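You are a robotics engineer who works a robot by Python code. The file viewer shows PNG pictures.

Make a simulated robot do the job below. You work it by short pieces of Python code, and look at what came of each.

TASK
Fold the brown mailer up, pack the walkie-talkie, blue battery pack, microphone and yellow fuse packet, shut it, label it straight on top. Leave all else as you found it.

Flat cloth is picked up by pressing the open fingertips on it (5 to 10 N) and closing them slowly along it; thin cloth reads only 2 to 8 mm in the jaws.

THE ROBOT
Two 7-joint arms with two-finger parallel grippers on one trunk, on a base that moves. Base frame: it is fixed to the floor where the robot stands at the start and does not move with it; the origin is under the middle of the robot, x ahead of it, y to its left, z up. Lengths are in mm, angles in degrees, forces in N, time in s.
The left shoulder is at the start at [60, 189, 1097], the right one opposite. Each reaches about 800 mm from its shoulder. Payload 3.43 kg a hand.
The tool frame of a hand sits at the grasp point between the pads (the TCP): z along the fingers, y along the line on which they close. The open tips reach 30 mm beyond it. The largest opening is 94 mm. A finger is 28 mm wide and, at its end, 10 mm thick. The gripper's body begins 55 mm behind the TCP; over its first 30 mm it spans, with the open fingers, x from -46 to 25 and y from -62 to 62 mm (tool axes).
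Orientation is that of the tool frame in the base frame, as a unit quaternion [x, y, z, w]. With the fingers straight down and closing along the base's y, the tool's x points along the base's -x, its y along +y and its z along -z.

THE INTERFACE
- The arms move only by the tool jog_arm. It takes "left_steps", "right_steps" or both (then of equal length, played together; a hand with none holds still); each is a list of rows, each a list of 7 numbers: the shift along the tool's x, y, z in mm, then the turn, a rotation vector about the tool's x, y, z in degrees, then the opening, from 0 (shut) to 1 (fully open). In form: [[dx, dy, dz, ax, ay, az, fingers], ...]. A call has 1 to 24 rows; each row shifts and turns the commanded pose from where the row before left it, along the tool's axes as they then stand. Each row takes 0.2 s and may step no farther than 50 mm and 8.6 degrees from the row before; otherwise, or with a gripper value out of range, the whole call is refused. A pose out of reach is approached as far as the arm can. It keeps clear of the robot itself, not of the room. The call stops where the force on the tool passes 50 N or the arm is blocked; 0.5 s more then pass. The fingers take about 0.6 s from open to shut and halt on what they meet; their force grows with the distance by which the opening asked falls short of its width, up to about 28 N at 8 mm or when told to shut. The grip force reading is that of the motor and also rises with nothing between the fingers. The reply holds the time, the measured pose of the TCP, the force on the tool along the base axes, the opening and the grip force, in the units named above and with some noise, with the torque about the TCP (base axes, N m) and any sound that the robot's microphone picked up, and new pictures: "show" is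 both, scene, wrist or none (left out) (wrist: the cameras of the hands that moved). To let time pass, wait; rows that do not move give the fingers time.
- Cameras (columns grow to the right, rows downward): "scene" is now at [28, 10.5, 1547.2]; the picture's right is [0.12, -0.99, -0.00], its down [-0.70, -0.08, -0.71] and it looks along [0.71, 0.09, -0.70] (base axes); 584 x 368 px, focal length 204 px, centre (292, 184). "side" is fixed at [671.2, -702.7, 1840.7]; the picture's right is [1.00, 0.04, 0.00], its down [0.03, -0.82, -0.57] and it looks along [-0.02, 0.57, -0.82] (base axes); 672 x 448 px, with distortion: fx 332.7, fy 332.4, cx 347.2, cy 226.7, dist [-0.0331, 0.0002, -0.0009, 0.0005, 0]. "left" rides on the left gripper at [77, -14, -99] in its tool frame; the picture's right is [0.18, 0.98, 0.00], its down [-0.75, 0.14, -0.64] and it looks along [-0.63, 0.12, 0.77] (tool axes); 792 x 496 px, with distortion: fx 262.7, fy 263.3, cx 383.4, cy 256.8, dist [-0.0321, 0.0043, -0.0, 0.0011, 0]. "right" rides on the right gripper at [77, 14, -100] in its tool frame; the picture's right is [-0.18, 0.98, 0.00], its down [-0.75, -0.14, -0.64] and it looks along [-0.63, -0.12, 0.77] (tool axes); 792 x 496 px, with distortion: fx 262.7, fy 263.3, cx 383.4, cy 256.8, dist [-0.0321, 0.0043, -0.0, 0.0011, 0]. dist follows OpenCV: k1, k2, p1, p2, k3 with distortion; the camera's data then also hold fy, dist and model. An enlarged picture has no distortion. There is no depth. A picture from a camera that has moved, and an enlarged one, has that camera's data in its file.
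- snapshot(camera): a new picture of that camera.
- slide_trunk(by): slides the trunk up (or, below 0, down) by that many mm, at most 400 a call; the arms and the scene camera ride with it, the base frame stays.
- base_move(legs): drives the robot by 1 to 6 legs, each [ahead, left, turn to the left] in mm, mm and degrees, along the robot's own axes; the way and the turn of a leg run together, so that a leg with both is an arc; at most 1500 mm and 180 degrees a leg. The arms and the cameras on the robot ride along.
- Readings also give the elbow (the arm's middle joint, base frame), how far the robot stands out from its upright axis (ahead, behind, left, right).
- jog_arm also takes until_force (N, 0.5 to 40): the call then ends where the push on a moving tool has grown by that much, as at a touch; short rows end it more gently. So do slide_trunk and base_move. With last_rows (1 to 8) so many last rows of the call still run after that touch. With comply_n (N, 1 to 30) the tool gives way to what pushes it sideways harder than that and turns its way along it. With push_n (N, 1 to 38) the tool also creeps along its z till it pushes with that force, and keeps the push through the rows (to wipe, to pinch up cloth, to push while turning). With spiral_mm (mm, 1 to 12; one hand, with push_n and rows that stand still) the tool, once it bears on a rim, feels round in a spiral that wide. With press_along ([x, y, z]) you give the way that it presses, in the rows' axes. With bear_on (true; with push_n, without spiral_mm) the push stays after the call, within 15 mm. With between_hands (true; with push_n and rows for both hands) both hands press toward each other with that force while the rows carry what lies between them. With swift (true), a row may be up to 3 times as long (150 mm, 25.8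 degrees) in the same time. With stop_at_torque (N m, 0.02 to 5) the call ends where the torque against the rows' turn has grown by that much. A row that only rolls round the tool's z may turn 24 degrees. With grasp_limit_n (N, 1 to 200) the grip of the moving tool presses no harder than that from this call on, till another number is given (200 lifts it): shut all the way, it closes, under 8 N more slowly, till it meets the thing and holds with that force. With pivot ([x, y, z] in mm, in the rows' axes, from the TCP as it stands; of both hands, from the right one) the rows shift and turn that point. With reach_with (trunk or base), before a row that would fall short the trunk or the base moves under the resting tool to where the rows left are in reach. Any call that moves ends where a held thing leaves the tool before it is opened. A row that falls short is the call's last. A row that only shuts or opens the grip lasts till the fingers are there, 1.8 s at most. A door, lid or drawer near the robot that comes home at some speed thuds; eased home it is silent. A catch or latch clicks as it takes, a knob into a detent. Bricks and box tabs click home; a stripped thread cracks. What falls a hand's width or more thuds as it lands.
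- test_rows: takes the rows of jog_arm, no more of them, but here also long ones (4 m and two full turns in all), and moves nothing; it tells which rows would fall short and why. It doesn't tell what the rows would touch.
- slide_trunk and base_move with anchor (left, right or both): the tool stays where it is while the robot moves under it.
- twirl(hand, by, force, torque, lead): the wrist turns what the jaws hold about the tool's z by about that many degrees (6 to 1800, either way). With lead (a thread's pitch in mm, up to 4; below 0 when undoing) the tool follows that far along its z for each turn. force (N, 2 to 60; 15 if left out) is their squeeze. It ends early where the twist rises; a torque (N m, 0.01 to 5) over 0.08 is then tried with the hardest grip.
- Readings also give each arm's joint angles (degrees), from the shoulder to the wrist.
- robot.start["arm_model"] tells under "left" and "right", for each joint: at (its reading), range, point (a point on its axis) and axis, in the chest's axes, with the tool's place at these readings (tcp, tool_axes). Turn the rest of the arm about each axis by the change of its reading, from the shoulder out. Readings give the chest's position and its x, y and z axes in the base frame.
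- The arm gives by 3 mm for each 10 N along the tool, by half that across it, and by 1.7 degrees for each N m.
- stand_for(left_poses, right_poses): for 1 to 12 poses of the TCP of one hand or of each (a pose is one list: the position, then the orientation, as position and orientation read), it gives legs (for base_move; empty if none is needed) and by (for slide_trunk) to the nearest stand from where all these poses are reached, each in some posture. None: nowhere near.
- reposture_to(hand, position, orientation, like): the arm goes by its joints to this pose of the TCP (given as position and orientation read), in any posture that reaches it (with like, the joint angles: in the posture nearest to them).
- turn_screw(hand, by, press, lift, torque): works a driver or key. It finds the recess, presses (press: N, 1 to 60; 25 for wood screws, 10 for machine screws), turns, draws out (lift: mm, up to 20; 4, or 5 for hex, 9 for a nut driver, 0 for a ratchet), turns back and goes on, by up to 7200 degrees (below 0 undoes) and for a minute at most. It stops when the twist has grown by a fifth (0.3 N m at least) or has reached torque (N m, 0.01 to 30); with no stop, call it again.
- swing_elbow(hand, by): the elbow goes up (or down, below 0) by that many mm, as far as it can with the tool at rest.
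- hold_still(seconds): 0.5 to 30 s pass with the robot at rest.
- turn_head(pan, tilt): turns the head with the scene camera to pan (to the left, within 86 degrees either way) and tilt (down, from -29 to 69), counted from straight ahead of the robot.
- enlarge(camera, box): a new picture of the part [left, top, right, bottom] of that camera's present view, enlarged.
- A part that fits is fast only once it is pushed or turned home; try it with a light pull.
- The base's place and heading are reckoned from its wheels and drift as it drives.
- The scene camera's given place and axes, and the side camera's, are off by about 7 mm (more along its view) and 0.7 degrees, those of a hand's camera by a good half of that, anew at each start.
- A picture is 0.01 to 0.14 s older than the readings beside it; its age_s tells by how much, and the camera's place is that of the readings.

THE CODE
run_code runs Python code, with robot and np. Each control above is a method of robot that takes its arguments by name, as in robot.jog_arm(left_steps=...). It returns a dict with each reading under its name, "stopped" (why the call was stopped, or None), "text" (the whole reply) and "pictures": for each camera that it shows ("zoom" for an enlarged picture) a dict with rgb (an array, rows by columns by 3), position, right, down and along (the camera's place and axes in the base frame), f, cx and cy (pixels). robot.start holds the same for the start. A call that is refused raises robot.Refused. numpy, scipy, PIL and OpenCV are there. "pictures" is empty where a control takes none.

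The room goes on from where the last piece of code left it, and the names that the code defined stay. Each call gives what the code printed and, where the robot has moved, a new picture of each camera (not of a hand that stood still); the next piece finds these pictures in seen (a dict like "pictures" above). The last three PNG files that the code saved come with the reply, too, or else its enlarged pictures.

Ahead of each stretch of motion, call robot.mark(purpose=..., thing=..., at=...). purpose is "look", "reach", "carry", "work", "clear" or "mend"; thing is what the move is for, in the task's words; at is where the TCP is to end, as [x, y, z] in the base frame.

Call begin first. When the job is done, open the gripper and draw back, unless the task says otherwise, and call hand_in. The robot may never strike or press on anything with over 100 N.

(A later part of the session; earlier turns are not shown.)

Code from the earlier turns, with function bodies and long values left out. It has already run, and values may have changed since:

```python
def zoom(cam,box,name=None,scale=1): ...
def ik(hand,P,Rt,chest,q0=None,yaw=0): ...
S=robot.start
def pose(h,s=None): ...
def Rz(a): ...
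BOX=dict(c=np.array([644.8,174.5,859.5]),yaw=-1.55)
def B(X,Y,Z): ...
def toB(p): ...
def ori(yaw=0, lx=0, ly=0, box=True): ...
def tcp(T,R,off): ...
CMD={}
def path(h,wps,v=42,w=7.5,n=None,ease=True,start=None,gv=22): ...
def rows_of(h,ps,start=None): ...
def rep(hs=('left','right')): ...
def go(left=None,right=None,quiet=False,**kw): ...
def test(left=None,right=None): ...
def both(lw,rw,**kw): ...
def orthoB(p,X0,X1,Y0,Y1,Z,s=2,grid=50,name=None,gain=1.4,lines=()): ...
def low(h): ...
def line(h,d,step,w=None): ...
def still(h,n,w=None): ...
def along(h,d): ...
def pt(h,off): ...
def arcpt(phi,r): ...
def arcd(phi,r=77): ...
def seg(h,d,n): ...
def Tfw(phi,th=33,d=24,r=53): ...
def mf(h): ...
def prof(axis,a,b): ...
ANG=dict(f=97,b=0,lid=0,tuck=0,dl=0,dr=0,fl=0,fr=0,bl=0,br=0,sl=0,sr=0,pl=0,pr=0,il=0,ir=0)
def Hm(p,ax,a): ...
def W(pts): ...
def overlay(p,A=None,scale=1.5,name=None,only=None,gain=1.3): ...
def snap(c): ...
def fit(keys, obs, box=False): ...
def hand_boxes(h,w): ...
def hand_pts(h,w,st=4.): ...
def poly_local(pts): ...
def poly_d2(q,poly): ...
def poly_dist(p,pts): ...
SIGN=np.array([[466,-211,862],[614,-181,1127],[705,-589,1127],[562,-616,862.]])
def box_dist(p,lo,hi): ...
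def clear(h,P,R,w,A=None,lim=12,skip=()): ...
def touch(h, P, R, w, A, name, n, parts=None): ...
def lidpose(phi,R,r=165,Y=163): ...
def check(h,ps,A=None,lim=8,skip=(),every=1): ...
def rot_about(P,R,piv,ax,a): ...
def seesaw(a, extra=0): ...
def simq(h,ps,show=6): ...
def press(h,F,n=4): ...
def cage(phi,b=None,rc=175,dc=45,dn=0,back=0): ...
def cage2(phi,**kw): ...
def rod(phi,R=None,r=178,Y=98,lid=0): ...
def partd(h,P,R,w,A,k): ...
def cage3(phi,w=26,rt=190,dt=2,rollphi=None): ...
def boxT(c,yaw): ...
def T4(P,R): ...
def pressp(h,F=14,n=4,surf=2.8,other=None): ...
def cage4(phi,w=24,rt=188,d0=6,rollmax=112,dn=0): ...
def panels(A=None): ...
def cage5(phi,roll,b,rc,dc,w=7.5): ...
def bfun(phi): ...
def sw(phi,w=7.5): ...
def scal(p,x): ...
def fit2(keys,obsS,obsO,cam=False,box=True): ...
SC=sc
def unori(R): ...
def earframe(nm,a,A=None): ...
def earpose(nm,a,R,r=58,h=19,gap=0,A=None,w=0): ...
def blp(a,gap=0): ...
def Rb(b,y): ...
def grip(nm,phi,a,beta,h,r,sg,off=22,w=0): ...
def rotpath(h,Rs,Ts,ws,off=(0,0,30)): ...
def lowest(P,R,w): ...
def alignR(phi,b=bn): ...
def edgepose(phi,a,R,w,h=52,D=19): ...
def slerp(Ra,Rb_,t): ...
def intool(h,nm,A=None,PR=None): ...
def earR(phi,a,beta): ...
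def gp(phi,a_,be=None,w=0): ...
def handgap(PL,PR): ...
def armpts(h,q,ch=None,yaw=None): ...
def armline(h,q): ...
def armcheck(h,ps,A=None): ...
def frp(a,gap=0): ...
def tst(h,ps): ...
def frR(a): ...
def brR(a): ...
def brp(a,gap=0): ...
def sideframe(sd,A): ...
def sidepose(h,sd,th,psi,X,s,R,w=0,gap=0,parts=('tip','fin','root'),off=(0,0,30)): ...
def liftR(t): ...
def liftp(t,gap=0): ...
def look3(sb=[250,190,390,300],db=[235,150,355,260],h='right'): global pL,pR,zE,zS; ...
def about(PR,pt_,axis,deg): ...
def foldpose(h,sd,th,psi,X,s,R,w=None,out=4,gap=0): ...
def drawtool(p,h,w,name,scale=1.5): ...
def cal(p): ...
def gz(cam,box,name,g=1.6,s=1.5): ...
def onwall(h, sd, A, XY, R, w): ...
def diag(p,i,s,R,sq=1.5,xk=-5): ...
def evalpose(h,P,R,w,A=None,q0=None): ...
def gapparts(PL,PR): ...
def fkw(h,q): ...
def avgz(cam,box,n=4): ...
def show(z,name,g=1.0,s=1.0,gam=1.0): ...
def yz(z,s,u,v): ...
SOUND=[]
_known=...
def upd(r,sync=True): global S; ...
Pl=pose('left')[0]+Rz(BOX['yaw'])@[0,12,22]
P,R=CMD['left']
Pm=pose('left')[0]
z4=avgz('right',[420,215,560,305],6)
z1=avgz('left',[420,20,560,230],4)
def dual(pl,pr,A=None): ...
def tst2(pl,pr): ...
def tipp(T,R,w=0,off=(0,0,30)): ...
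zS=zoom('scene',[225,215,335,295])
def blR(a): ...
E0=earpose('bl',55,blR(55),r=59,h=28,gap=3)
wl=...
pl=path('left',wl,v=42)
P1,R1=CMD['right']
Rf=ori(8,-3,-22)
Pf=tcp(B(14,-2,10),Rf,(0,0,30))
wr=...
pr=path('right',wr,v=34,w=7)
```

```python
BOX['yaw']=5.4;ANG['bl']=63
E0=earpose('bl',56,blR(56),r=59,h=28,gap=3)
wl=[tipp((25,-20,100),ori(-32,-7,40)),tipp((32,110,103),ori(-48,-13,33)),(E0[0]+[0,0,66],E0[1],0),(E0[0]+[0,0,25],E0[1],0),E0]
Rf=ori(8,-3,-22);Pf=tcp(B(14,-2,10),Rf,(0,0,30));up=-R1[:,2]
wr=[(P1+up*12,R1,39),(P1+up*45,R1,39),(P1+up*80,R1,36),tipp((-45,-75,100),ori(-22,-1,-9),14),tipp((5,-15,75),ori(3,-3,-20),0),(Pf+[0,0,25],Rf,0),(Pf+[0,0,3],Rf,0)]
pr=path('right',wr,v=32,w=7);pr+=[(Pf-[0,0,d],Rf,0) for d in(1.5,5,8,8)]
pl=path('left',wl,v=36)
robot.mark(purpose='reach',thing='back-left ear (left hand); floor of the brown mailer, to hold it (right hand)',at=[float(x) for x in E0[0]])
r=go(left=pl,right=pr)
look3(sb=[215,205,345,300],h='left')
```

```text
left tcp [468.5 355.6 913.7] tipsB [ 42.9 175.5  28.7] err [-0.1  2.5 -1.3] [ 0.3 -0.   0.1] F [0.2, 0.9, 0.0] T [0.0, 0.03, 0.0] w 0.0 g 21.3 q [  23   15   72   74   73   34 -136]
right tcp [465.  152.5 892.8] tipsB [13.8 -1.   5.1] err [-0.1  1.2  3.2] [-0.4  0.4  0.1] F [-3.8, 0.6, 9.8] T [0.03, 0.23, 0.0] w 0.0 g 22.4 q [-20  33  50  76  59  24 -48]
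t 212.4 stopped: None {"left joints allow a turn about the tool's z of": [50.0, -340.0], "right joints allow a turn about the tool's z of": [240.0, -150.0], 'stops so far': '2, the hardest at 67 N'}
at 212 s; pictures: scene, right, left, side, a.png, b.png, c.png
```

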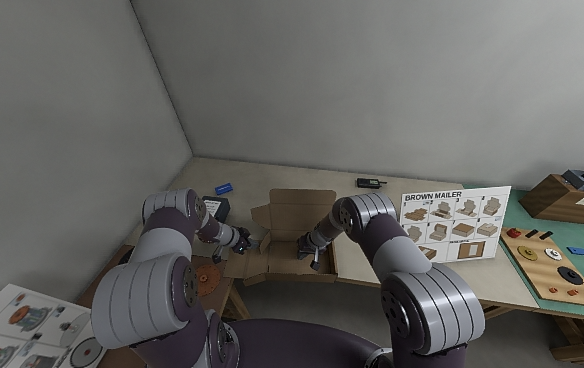

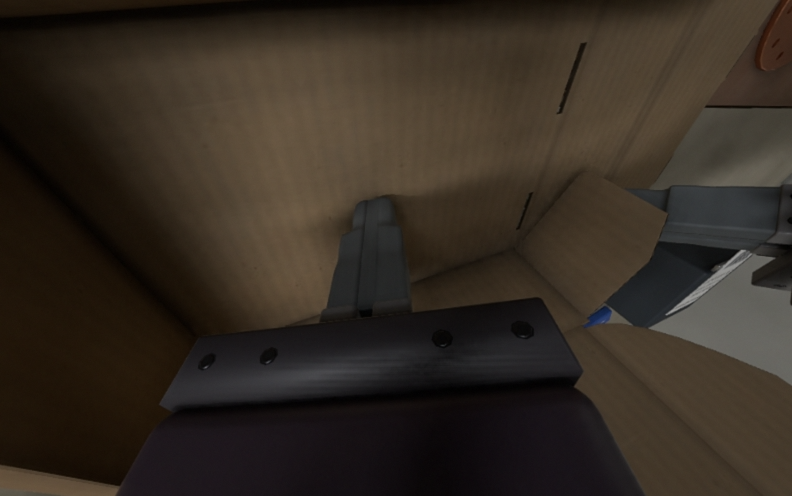

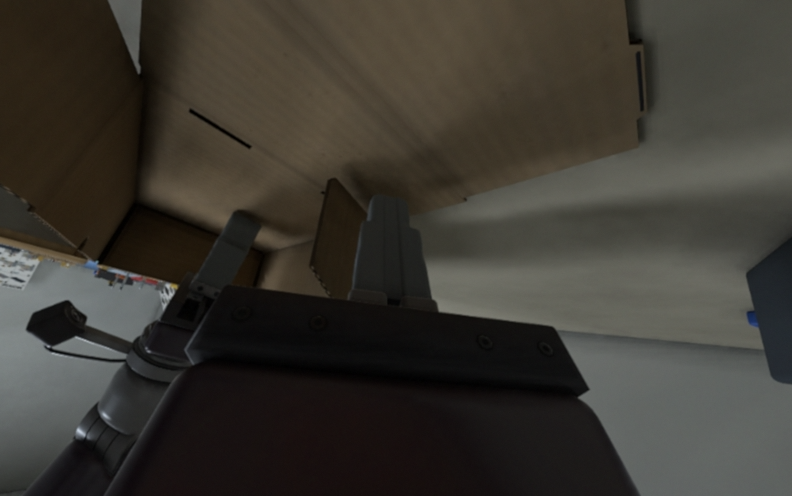

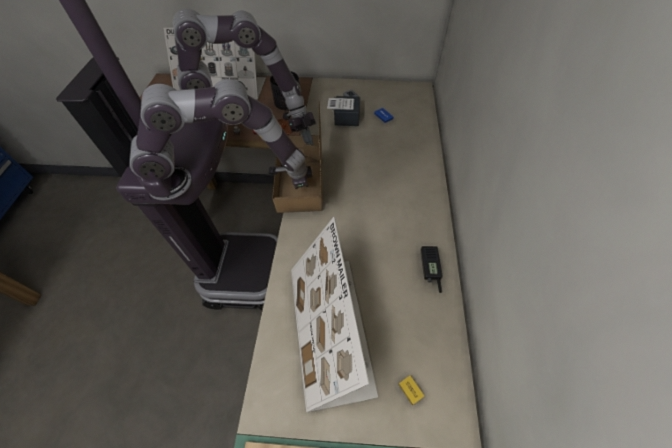

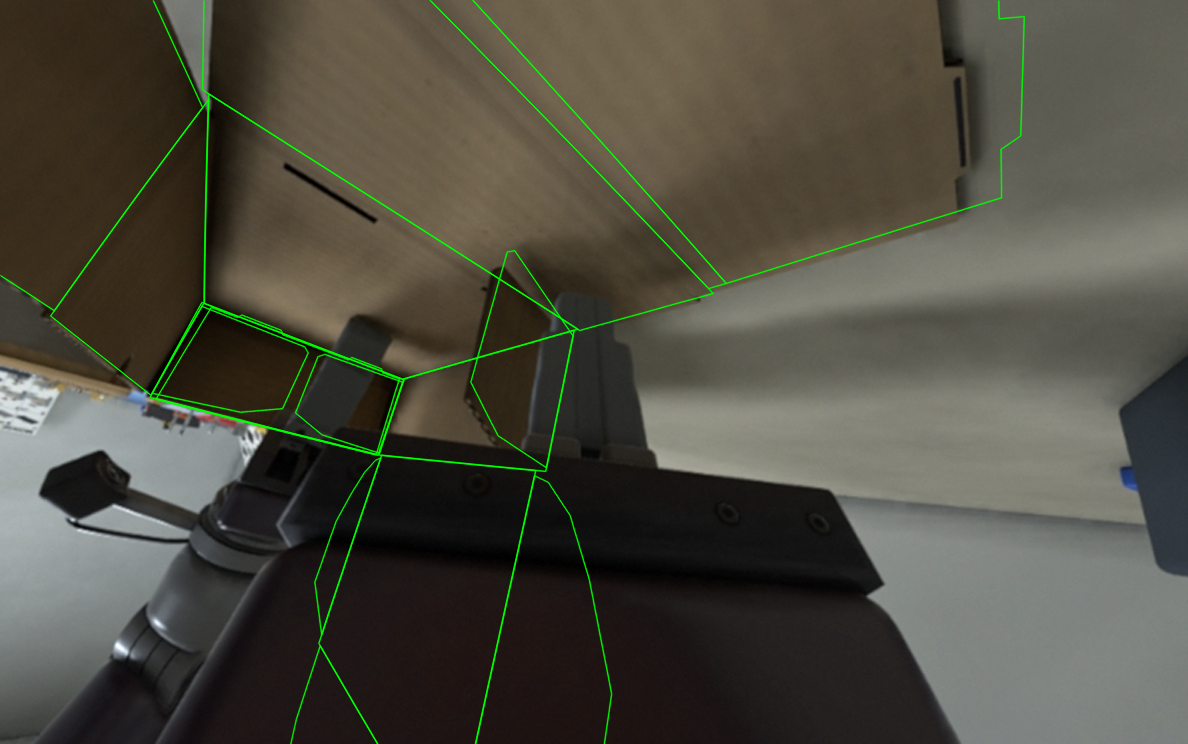

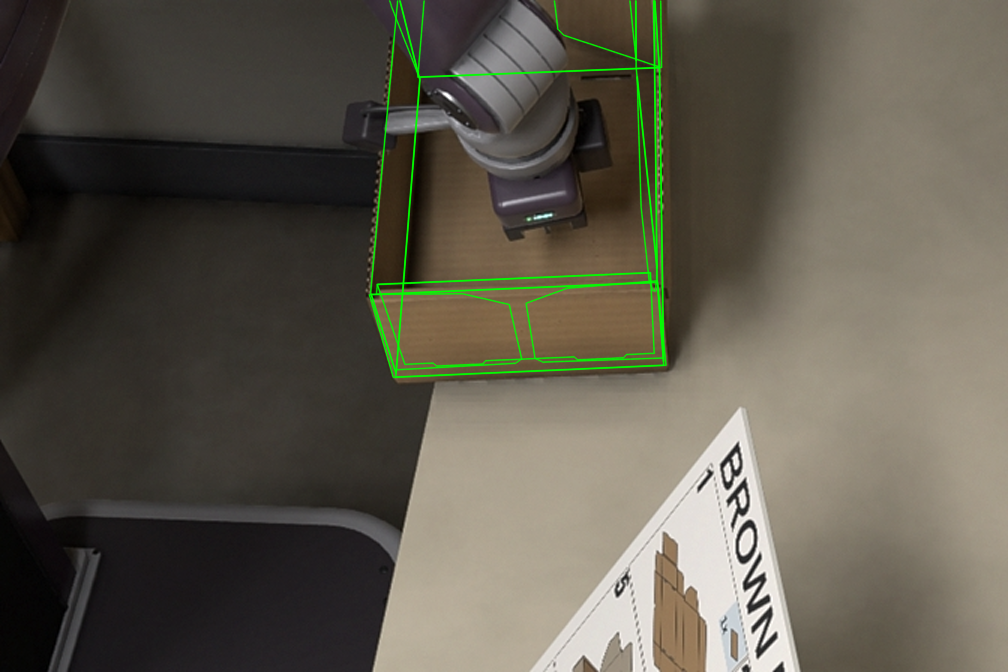

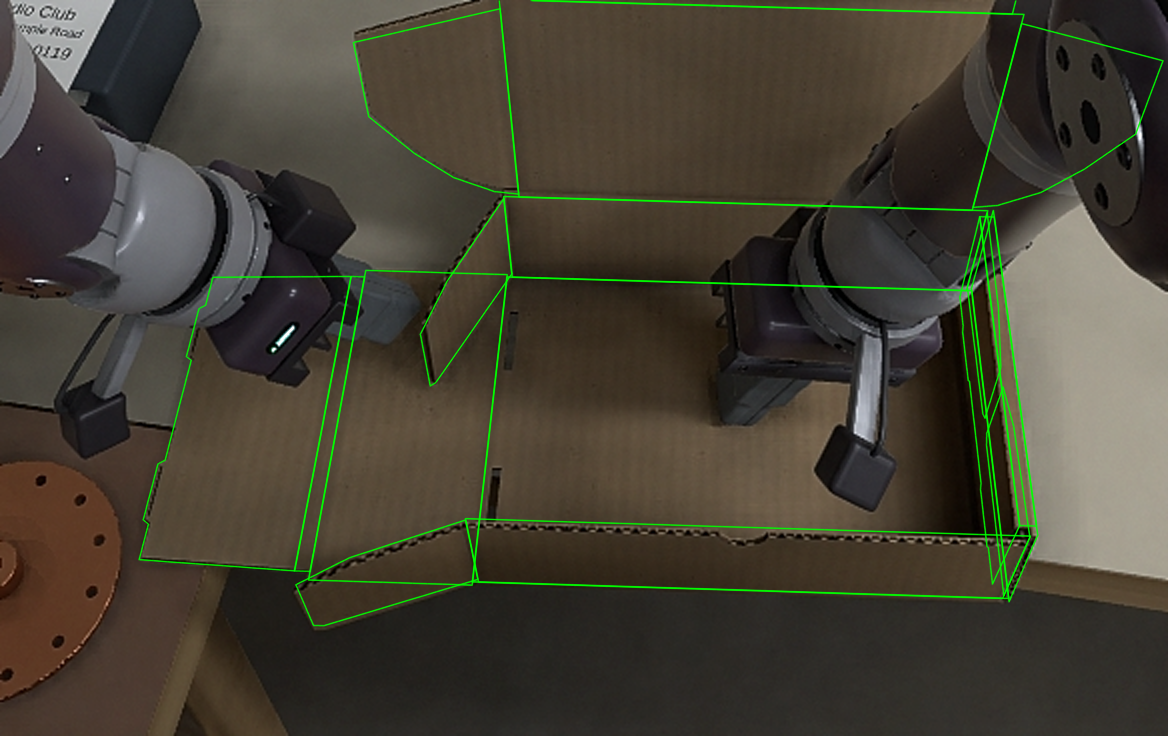

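```python
z1=avgz('left',[600,25,690,135],4);show(z1,'a.png',1.6,1.5,0.9)
z2=avgz('right',[535,30,610,125],4);show(z2,'b.png',1.6,1.5,0.9)
```

```text
at 212 s; pictures: a.png, b.png
```

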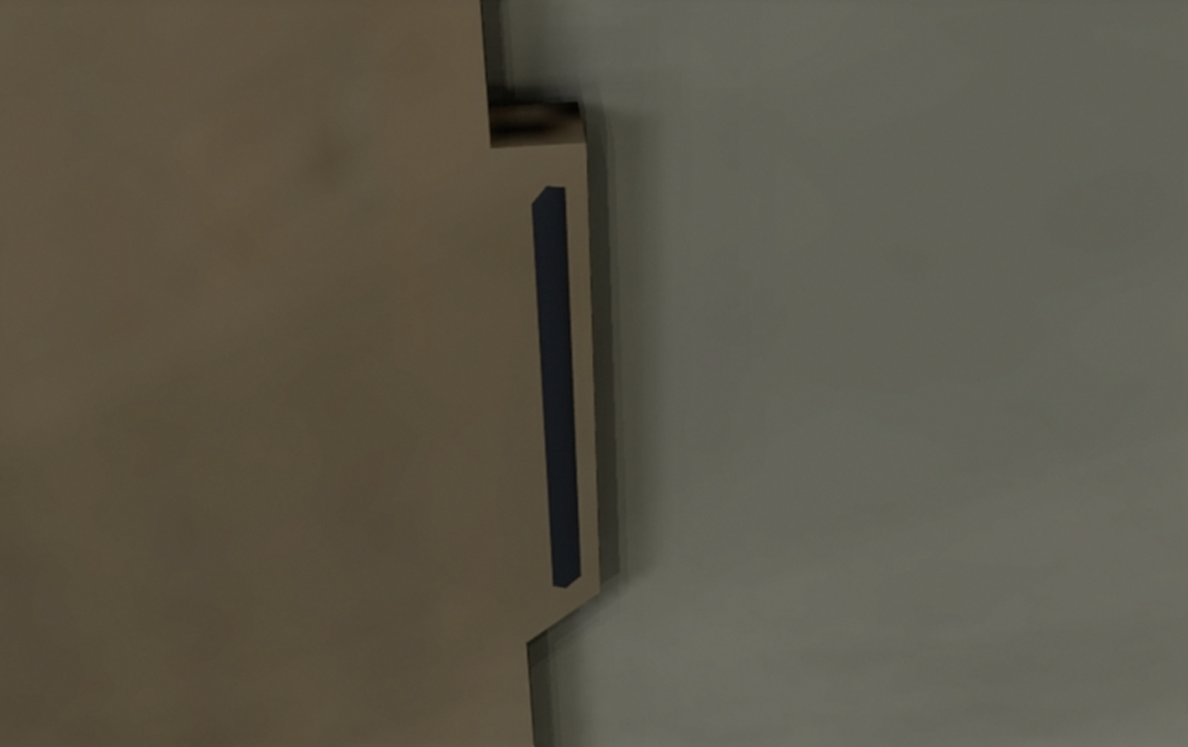

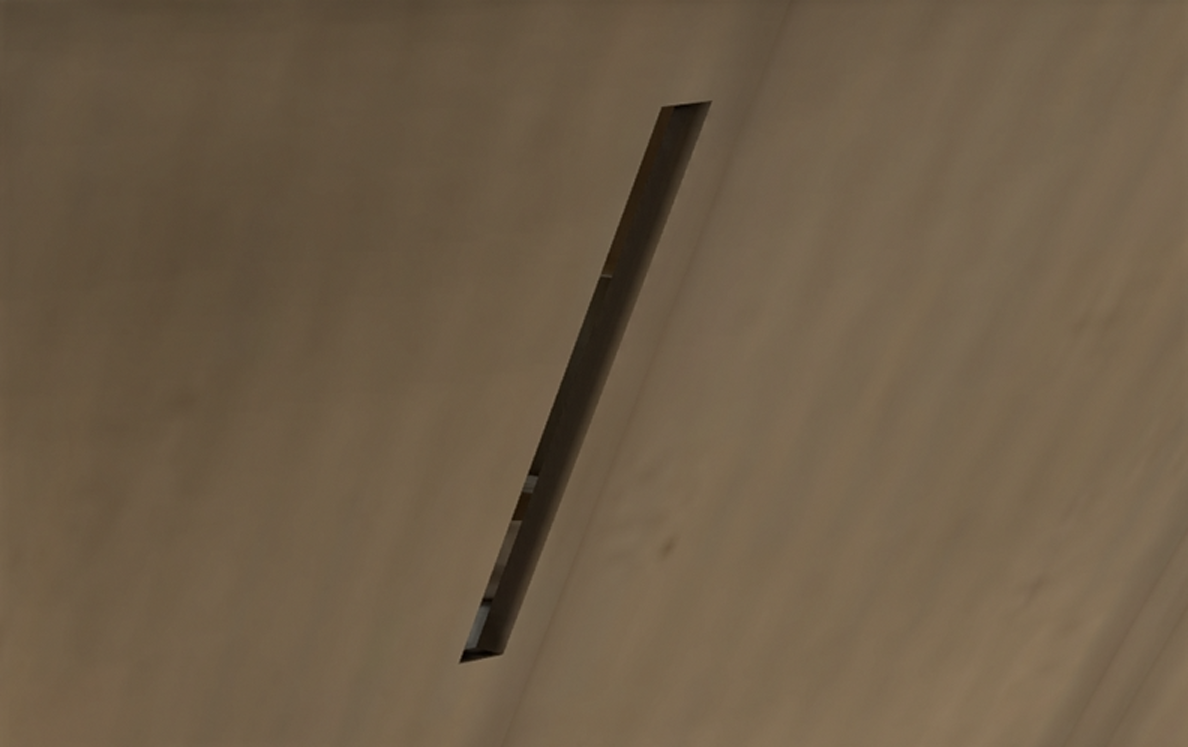

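```python
BOX['c']=np.array([451.5,162.3,859.8]);BOX['yaw']=5.4;ANG.update(bl=63,b=88.3,f=88.3)
aa=[62,72,86,101,116,131,145,156,163,165]
sw=[earpose('bl',a,blR(a),r=59,h=28) for a in aa]
Pe,Re,_=sw[-1]
def flR(a):
    t=np.clip((a+25)/185,0,1);return ori(-38+8*t,-5+5*t,22-8*t)
F0=earpose('fl',-24,flR(-24),r=59,h=28,gap=4)
print('F0',toB(F0[0]+30*F0[1][:,2]),F0[0])
ex=earpose('bl',150,blR(160),r=62,h=92)
wl=[(Pe+Rz(BOX['yaw'])@[-4,0,25],Re,0),ex,tipp((-25,115,104),ori(-39,-14,21)),tipp((-100,165,103),flR(-24)),(F0[0]+[0,0,58],F0[1],0),(F0[0]+[0,0,25],F0[1],0),F0]
p2=path('left',wl,v=36,start=sw[-1])
PRn=(CMD['right'][0]-[0,0,2.2],CMD['right'][1],0)
check('left',sw,[{'bl':max(a,63)} for a in aa],lim=10);check('left',p2[3:],{'bl':87},lim=10);check('left',p2[:4],{'bl':165},lim=10,skip=('bl',))
dual(sw+p2,[PRn]);simq('left',sw+p2,8);print(len(sw+p2),tst('left',(sw+p2)[:24]))
af=[-16,-6,8,24,40,56,72,88,104,120,135,148,157,161]
sf=[earpose('fl',a,flR(a),r=59,h=28) for a in af]
check('left',sf,[{'fl':a,'bl':87} for a in af],lim=10);dual(sf,[PRn])
```

```text
F0 [-125.5  171.    28.1] [306.8 331.7 915.6]
left 10 rows; near: {'bl': (0.0, 'tip-', 1), 'fl': (1.1, 'cam', 8), 'f': (3.2, 'cam', 9)}
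left 8 rows; near: {'fl': (3.7, 'fin+', 7)}
left 4 rows; near: {}
  arms, hands, L-lid, R-lid, R-sign [130.  38.  86.  34. 237.] [9 9 9 0 2]
    0 [  21   13   75   75   76   33 -138    0]
    3 [  13    0   87   77   94   27 -142    0]
    6 [   0   -5   94   71  114   19 -143    0]
    9 [  -4   -3   94   68  123   16 -146    0]
    11 [  -4   -9   86   81  119   15 -142    0]
    14 [   7   -2   56  112   90   21 -125    0]
    17 [  23    0   52  124   74   23 -128    0]
    20 [  25   -1   75  107   85   22 -142    0]
    max step [ 6.   4.7 11.  11.1 10.7  2.9  7.8] max err 0.0
21 every row is in reach
left 14 rows; near: {'fl': (-1.4, 'fin+', 0), 'bl': (8.3, 'tip+', 8)}
  arms, hands, L-lid, R-lid, R-sign [118.  50.  70.  34. 237.] [13 13  8  0  2]
at 212 s; pictures: scene, side
```

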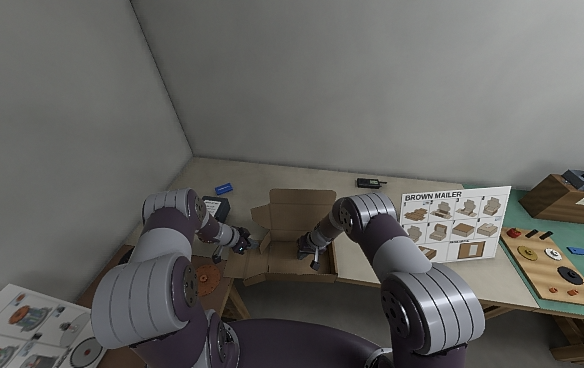

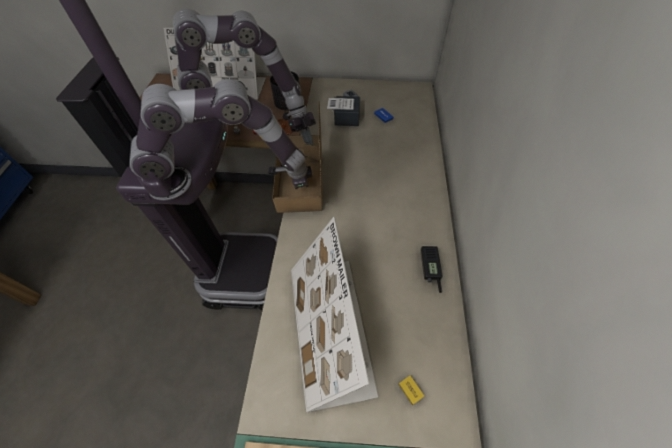

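```python
hh=np.interp(aa,[62,116,150],[28,34,42])
sw=[earpose('bl',a,blR(a),r=59,h=h) for a,h in zip(aa,hh)];Pe,Re,_=sw[-1]
def flR(a):
    t=np.clip((a+25)/185,0,1);return ori(-38+8*t,-10+10*min(1,t*2.5),22-8*t)
F0=earpose('fl',-24,flR(-24),r=59,h=28,gap=5)
ex=earpose('bl',152,blR(160),r=62,h=94)
wl=[(Pe+Rz(BOX['yaw'])@[-3,0,22],Re,0),ex,tipp((-25,115,104),ori(-39,-16,21)),tipp((-100,165,103),flR(-24)),(F0[0]+[0,0,58],F0[1],0),(F0[0]+[0,0,25],F0[1],0),F0]
p2=path('left',wl,v=34,start=sw[-1])
check('left',sw,[{'bl':max(a,63)} for a in aa],lim=14);check('left',p2[3:],{'bl':87},lim=10)
pl=[(*CMD['left'],0)]+sw+[sw[-1]]+p2;print(len(pl),tst('left',pl))
robot.mark(purpose='work',thing='back-left ear: fold it in',at=[float(x) for x in Pe])
r=go(left=pl[:12],right=seg('right',[0,0,-2.4],2))
if not r['stopped']:
    zS=zoom('scene',[215,205,345,300]);overlay(scal(zS,SC),{'bl':165},name='a.png',scale=2)
    robot.mark(purpose='reach',thing='front-left ear',at=[float(x) for x in F0[0]])
    r=go(left=pl[12:]);ANG['bl']=87
    zS=zoom('scene',[215,205,345,300]);overlay(scal(zS,SC),name='b.png',scale=2);pR=snap('right');overlay(pR,name='c.png')
```

```text
left 10 rows; near: {'bl': (0.0, 'tip-', 1), 'b': (13.9, 'tip+', 9), 'f': (13.6, 'cam', 9)}
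left 8 rows; near: {'fl': (7.1, 'fin+', 6)}
23 every row is in reach
left tcp [480.4 249.  929.4] tipsB [50.2 74.6 44.2] err [-2.4  1.4 -0. ] [ 0.4 -0.1  0.1] F [-1.0, 0.5, 0.1] T [0.0, 0.04, 0.03] w 0.0 g 22.2 q [  -5   -4   89   74  126   16 -149]
right tcp [465.  152.4 892.6] tipsB [14.   0.1  5. ] err [-0.1  1.1  5.4] [-0.   0.2  0.1] F [-2.0, 2.6, 14.9] T [0.11, 0.26, -0.01] w 0.0 g 21.6 q [-20  32  52  74  59  24 -48]
t 215.0 stopped: None {"left joints allow a turn about the tool's z of": [30.0, -350.0], "right joints allow a turn about the tool's z of": [240.0, -150.0], 'stops so far': '2, the hardest at 67 N'}
left tcp [301.4 334.  913.4] tipsB [-128.1  173.9   26.3] err [-1.9  3.2 -1.9] [-0.3 -0.3 -0.2] F [-0.2, -0.5, 0.7] T [-0.01, 0.04, 0.01] w 0.0 g 22.4 q [  28   -8   82  106   95   24 -154]
t 217.6 stopped: None {"left joints allow a turn about the tool's z of": [30.0, -20.0], 'stops so far': '2, the hardest at 67 N'}
at 218 s; pictures: scene, left, side, a.png, b.png, c.png
```

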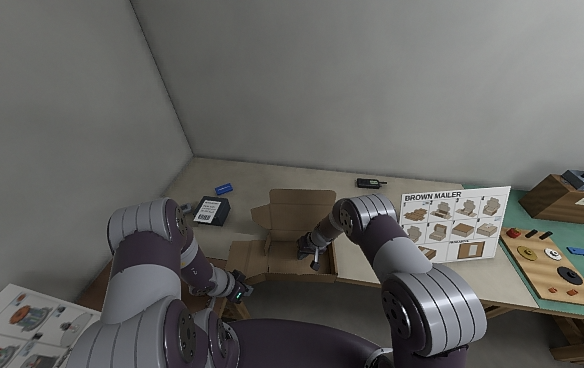

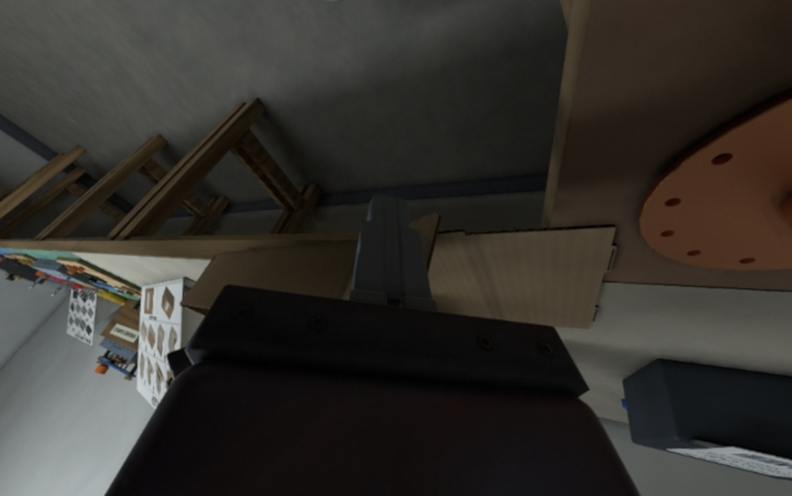

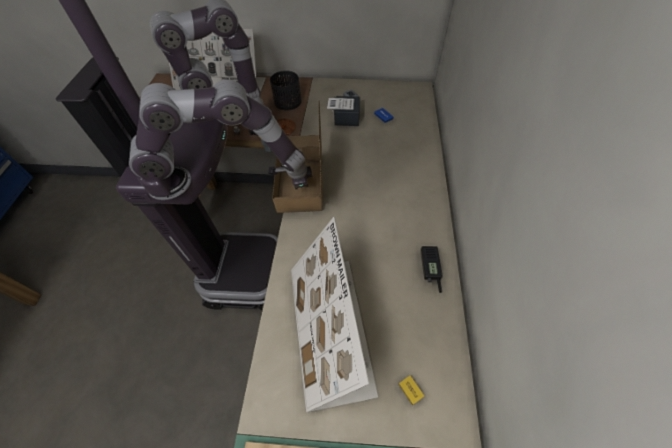

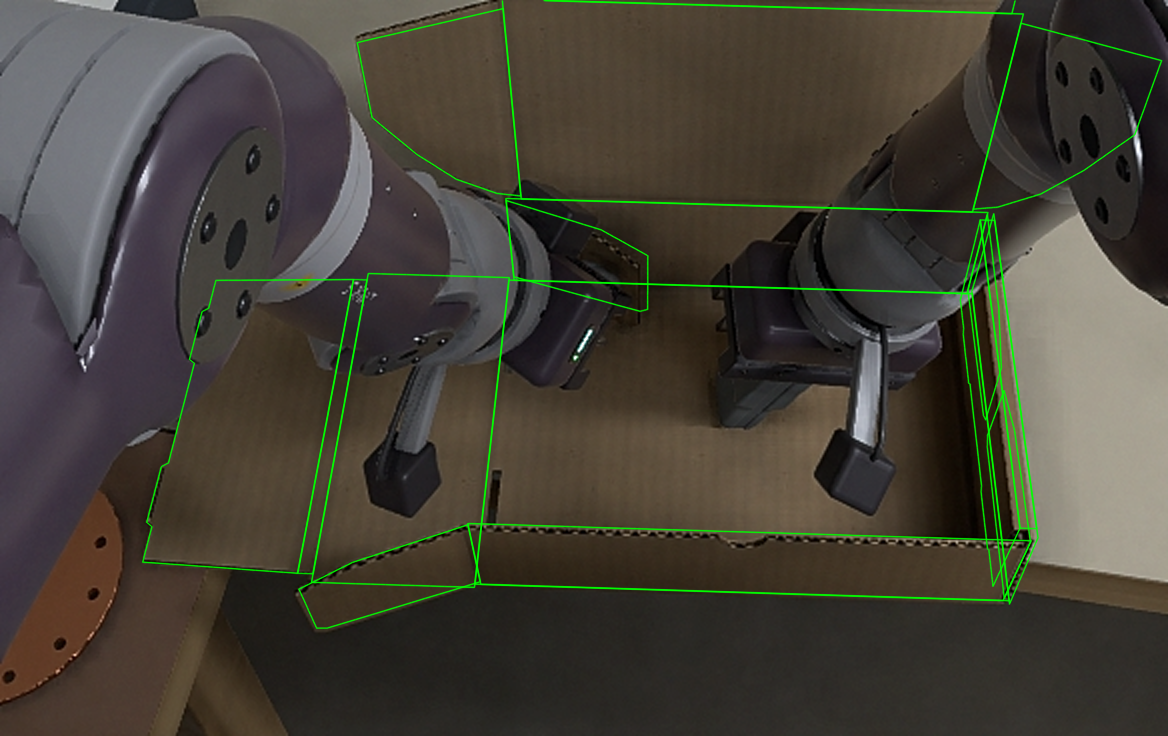

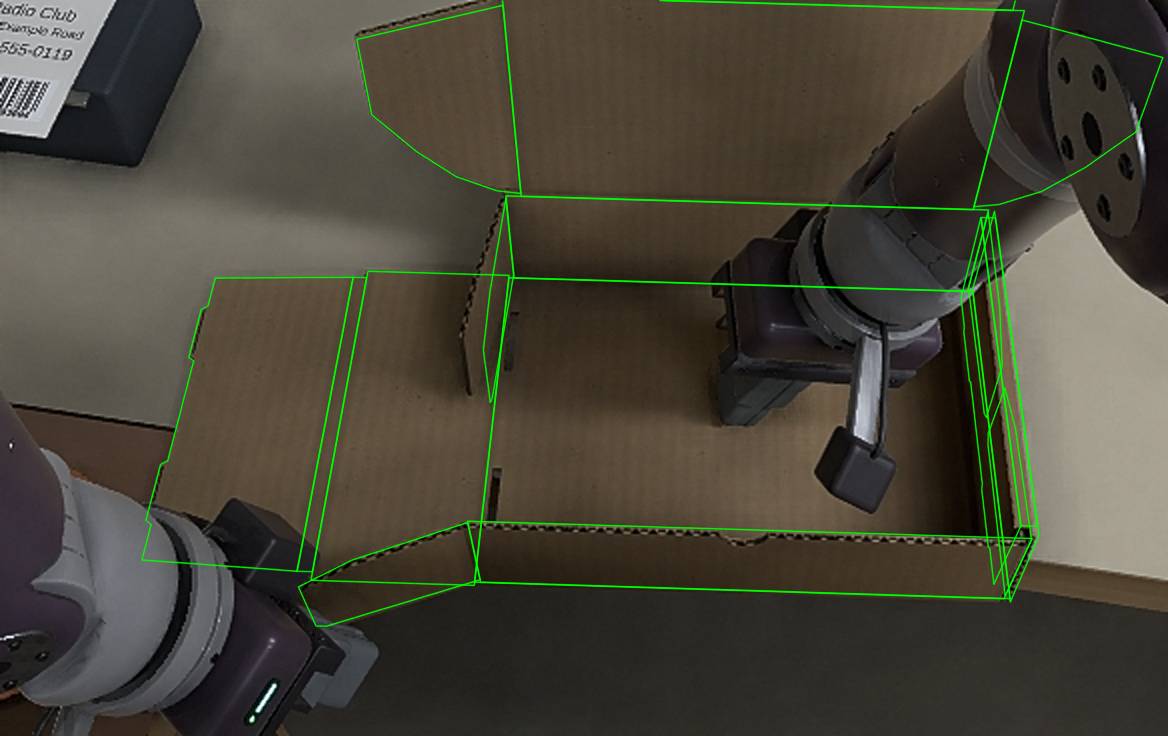

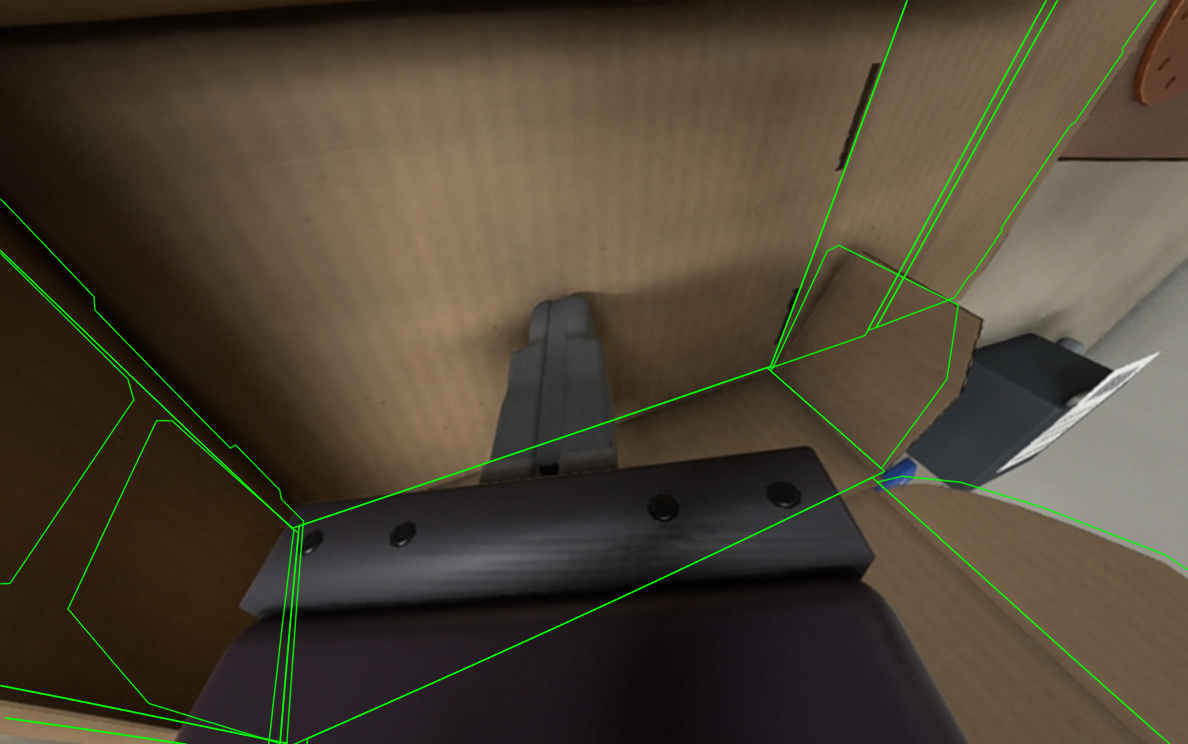

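```python
ANG['bl']=78
af=[-19,-8,8,25,42,59,76,93,110,127,143,157,167,171,171]
sf=[earpose('fl',a,flR(min(a,160)),r=59,h=28) for a in af]
ab=[164,148,128,108,94]
sb=[earpose('fl',a,flR(min(a,160)),r=59,h=28) for a in ab]
E1=earpose('bl',72,blR(72),r=59,h=28,gap=2)
mid=[earpose('fl',82,slerp(flR(90),blR(72),0.25),r=59,h=28),tipp((-14,163,29),slerp(flR(90),blR(72),0.55)),tipp((10,167,30),slerp(flR(90),blR(72),0.85)),E1]
pm=path('left',mid,v=18,w=6.5,start=sb[-1],ease=False)
aa=[84,100,117,134,150,163,171,175,175];hh=np.interp(aa,[62,116,150],[28,34,42])
sw=[earpose('bl',a,blR(a),r=59,h=h) for a,h in zip(aa,hh)]
ac=[168,152,132,112,98,86,78];sc=[earpose('bl',a,blR(a),r=59,h=h) for a,h in zip(ac,np.interp(ac,[62,116,150],[28,34,42]))]
PRn=(*CMD['right'],0)
check('left',sf+sb,[{'fl':a} for a in af+ab],lim=10);check('left',pm,{'fl':88},lim=10);check('left',sw+sc,[{'bl':min(a,172),'fl':88} for a in aa+ac],lim=12)
p1=sf+sb;p2=pm+sw+sc;dual(p1+p2,[PRn]);simq('left',p1+p2,9);print(len(p1),len(p2),tst('left',p1),tst('left',(p1+p2)[1::2]))
```

```text
left 20 rows; near: {'fl': (-1.3, 'fin+', 1), 'f': (7.7, 'fin-', 13)}
left 5 rows; near: {'fl': (4.9, 'tip-', 0), 'bl': (7.7, 'tip-', 4)}
left 16 rows; near: {'bl': (-1.4, 'tip+', 7), 'fl': (-1.3, 'fin-', 12), 'b': (4.9, 'tip+', 7)}
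  arms, hands, L-lid, R-lid, R-sign [114.  38.  64.  34. 237.] [13 32 18  0  2]
    0 [  27   -4   78  106   93   24 -151    0]
    5 [  16   28   38  109   67   20 -110    0]
    10 [ -3  28  36 109  76  15 -97   0]
    15 [ -7  25  41 109  81  14 -98   0]
    20 [  12   21   48  103   77   20 -118    0]
    25 [  17   12   70   86   94   29 -150    0]
    30 [  -4   -1   85   77  128   17 -151    0]
    35 [  -2   -1   84   80  124   19 -151    0]
    40 [  18   14   69   85   91   30 -148    0]
    max step [ 6.3  9.  14.2  5.5  9.2  3.6 16.9] max err 0.0
20 21 every row is in reach every row is in reach
at 218 s; pictures: scene, side
```

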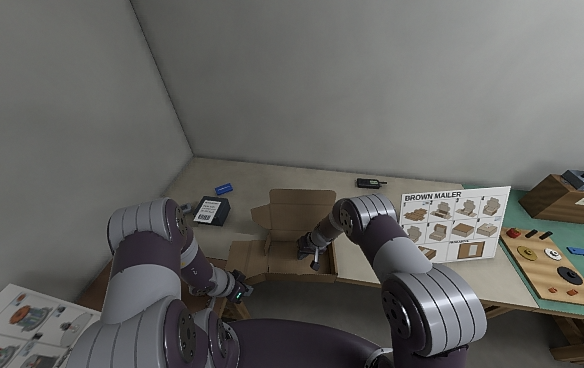

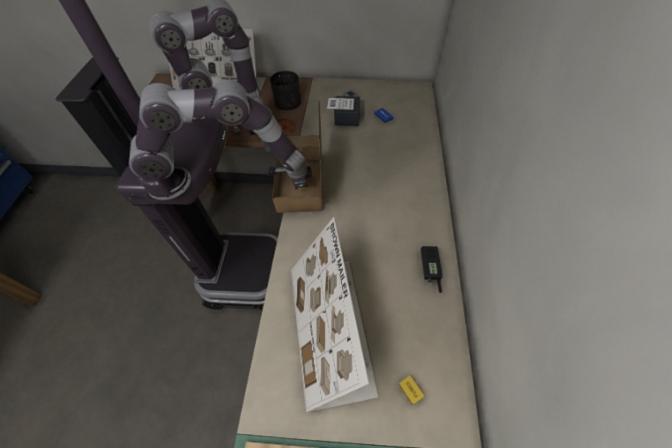

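```python
robot.mark(purpose='work',thing='front-left ear: fold it in',at=[float(x) for x in sf[-1][0]])
r=go(left=sf)
zS=zoom('scene',[215,205,345,300]);overlay(scal(zS,SC),{'fl':171},name='a.png',scale=2);pL=snap('left');overlay(pL,{'fl':171},name='b.png');pR=snap('right');overlay(pR,{'fl':171},name='c.png')
E1=earpose('bl',72,blR(72),r=54,h=44,gap=2)
aa=[84,100,117,134,150,163,171,175,175];sw=[earpose('bl',a,blR(a),r=54,h=44) for a in aa]
ac=[168,152,132,112,98,86,78];sc=[earpose('bl',a,blR(a),r=54,h=44) for a in ac]
check('left',sw+sc,[{'bl':min(a,172),'fl':88} for a in aa+ac],lim=12)
```

```text
left tcp [389.  235.7 919.1] tipsB [-55.3  71.6  30.2] err [-0.6  1.3 -0. ] [-0.3 -0.2 -0.3] F [1.0, -0.2, -0.2] T [-0.01, 0.02, 0.0] w 0.0 g 22.7 q [  -8   23   44  109   88   14 -104]
t 220.6 stopped: None {"left joints allow a turn about the tool's z of": [120.0, -300.0], 'stops so far': '2, the hardest at 67 N'}
left 16 rows; near: {'bl': (-1.2, 'tip+', 7), 'fl': (3.2, 'fin-', 12), 'b': (4.5, 'tip+', 7)}
at 221 s; pictures: scene, left, side, a.png, b.png, c.png
```

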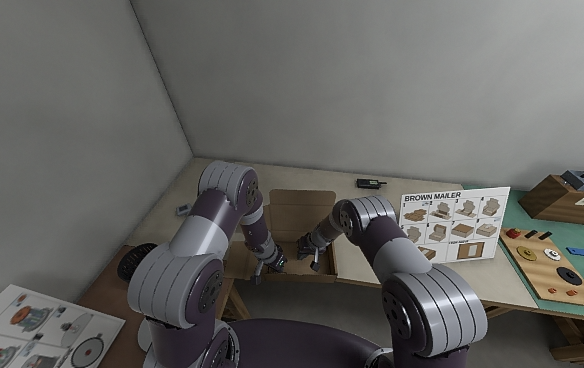

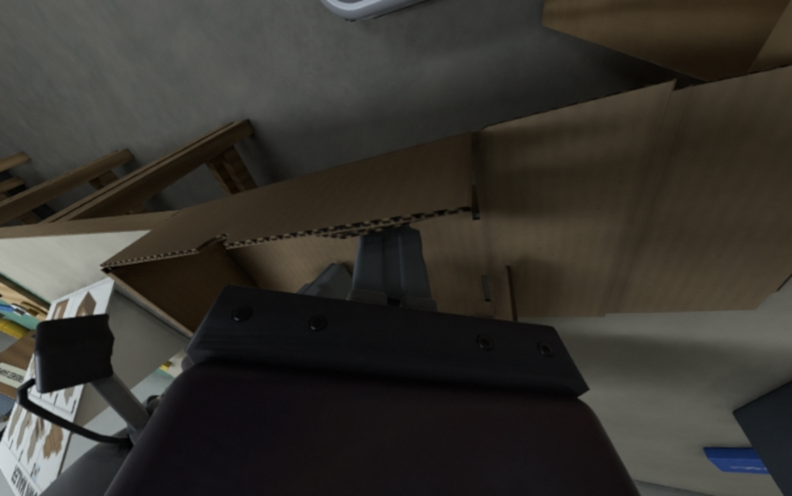

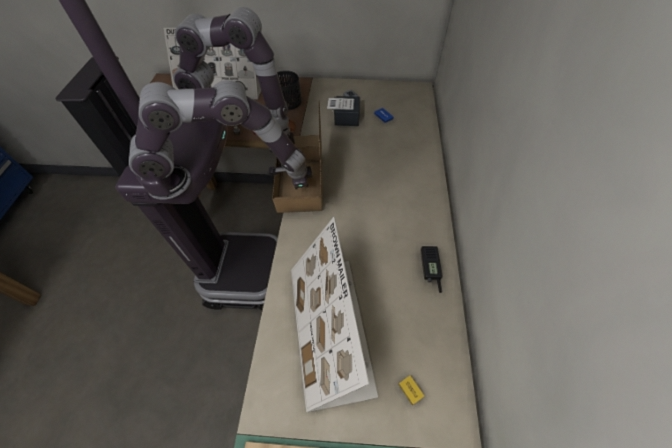

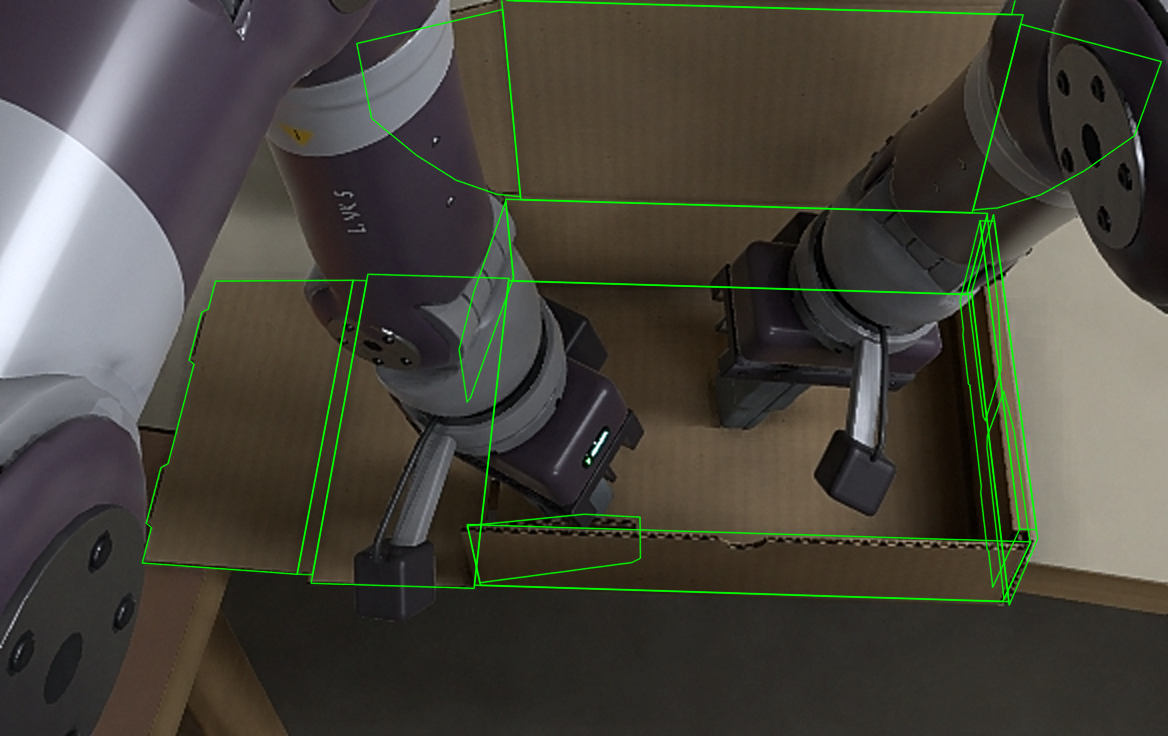

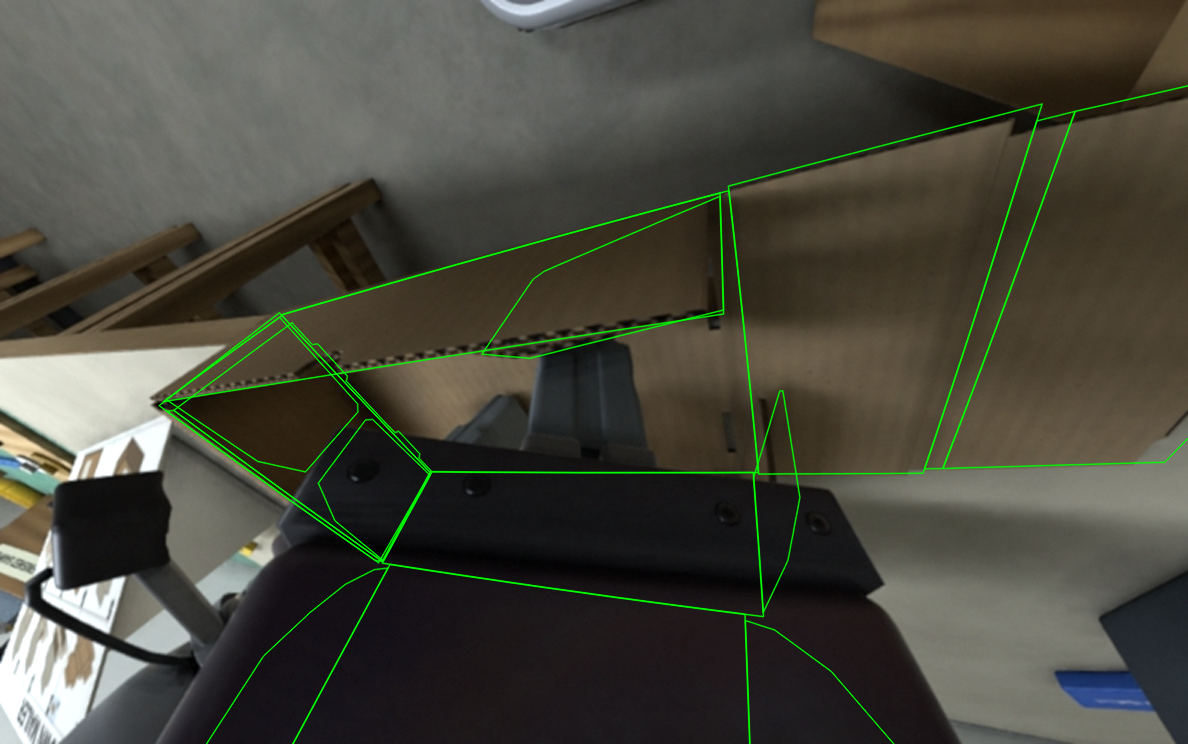

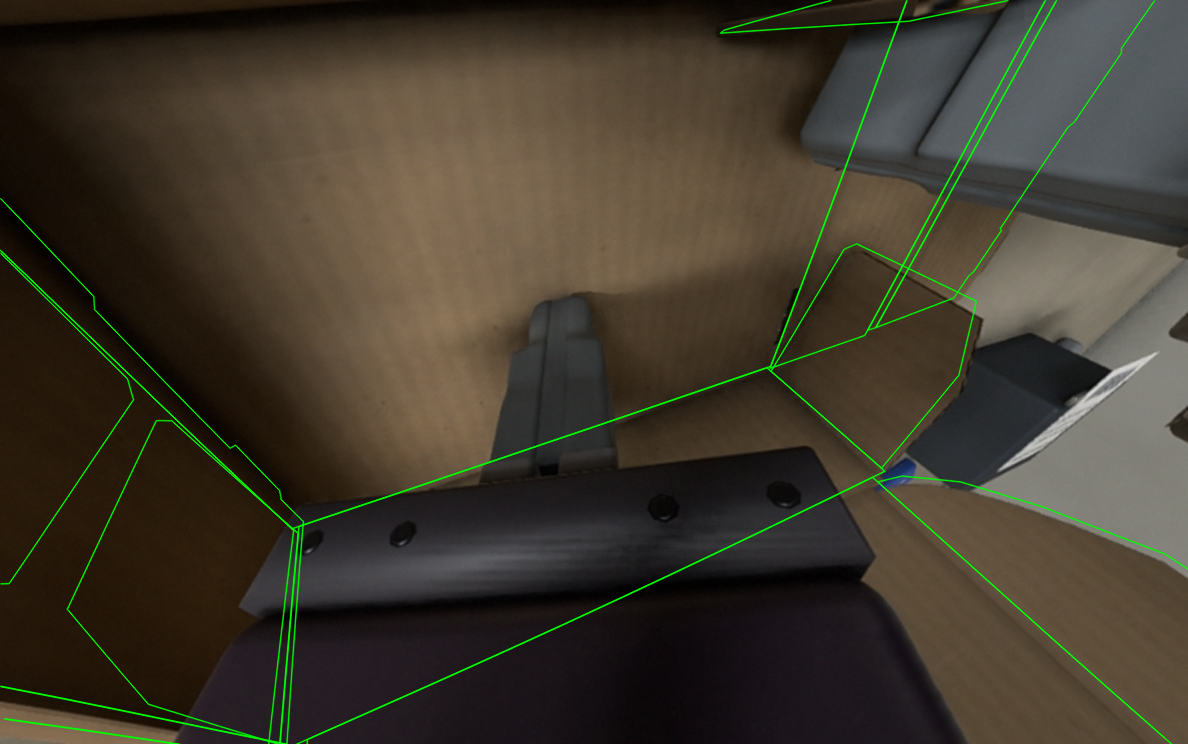

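```python
mid=[earpose('fl',82,slerp(flR(90),blR(72),0.25),r=59,h=30),tipp((-14,163,36),slerp(flR(90),blR(72),0.55)),tipp((12,167,42),slerp(flR(90),blR(72),0.85)),E1]
pm=path('left',mid,v=18,w=6.5,start=sb[-1],ease=False);check('left',pm,{'fl':88},lim=10)
robot.mark(purpose='reach',thing='back-left ear (easing the front-left ear back on the way)',at=[float(x) for x in E1[0]])
r=go(left=sb+pm)
zS=zoom('scene',[215,205,345,300]);overlay(scal(zS,SC),{'fl':88},name='a.png',scale=2);pL=snap('left');overlay(pL,{'fl':88},name='b.png');pR=snap('right');overlay(pR,{'fl':88},name='c.png')
```

```text
left 6 rows; near: {'fl': (3.6, 'tip-', 0), 'bl': (7.1, 'tip-', 5)}
left tcp [459.9 340.8 930.9] tipsB [ 33.7 163.1  45.9] err [-3.5  3.7 -0.9] [-0.1 -0.1 -0.6] F [0.2, 0.2, -0.8] T [-0.01, -0.01, 0.01] w 0.0 g 22.0 q [  20   16   62   88   86   31 -146]
t 223.2 stopped: None {"left joints allow a turn about the tool's z of": [50.0, -340.0], 'stops so far': '2, the hardest at 67 N'}
at 223 s; pictures: scene, left, side, a.png, b.png, c.png
```

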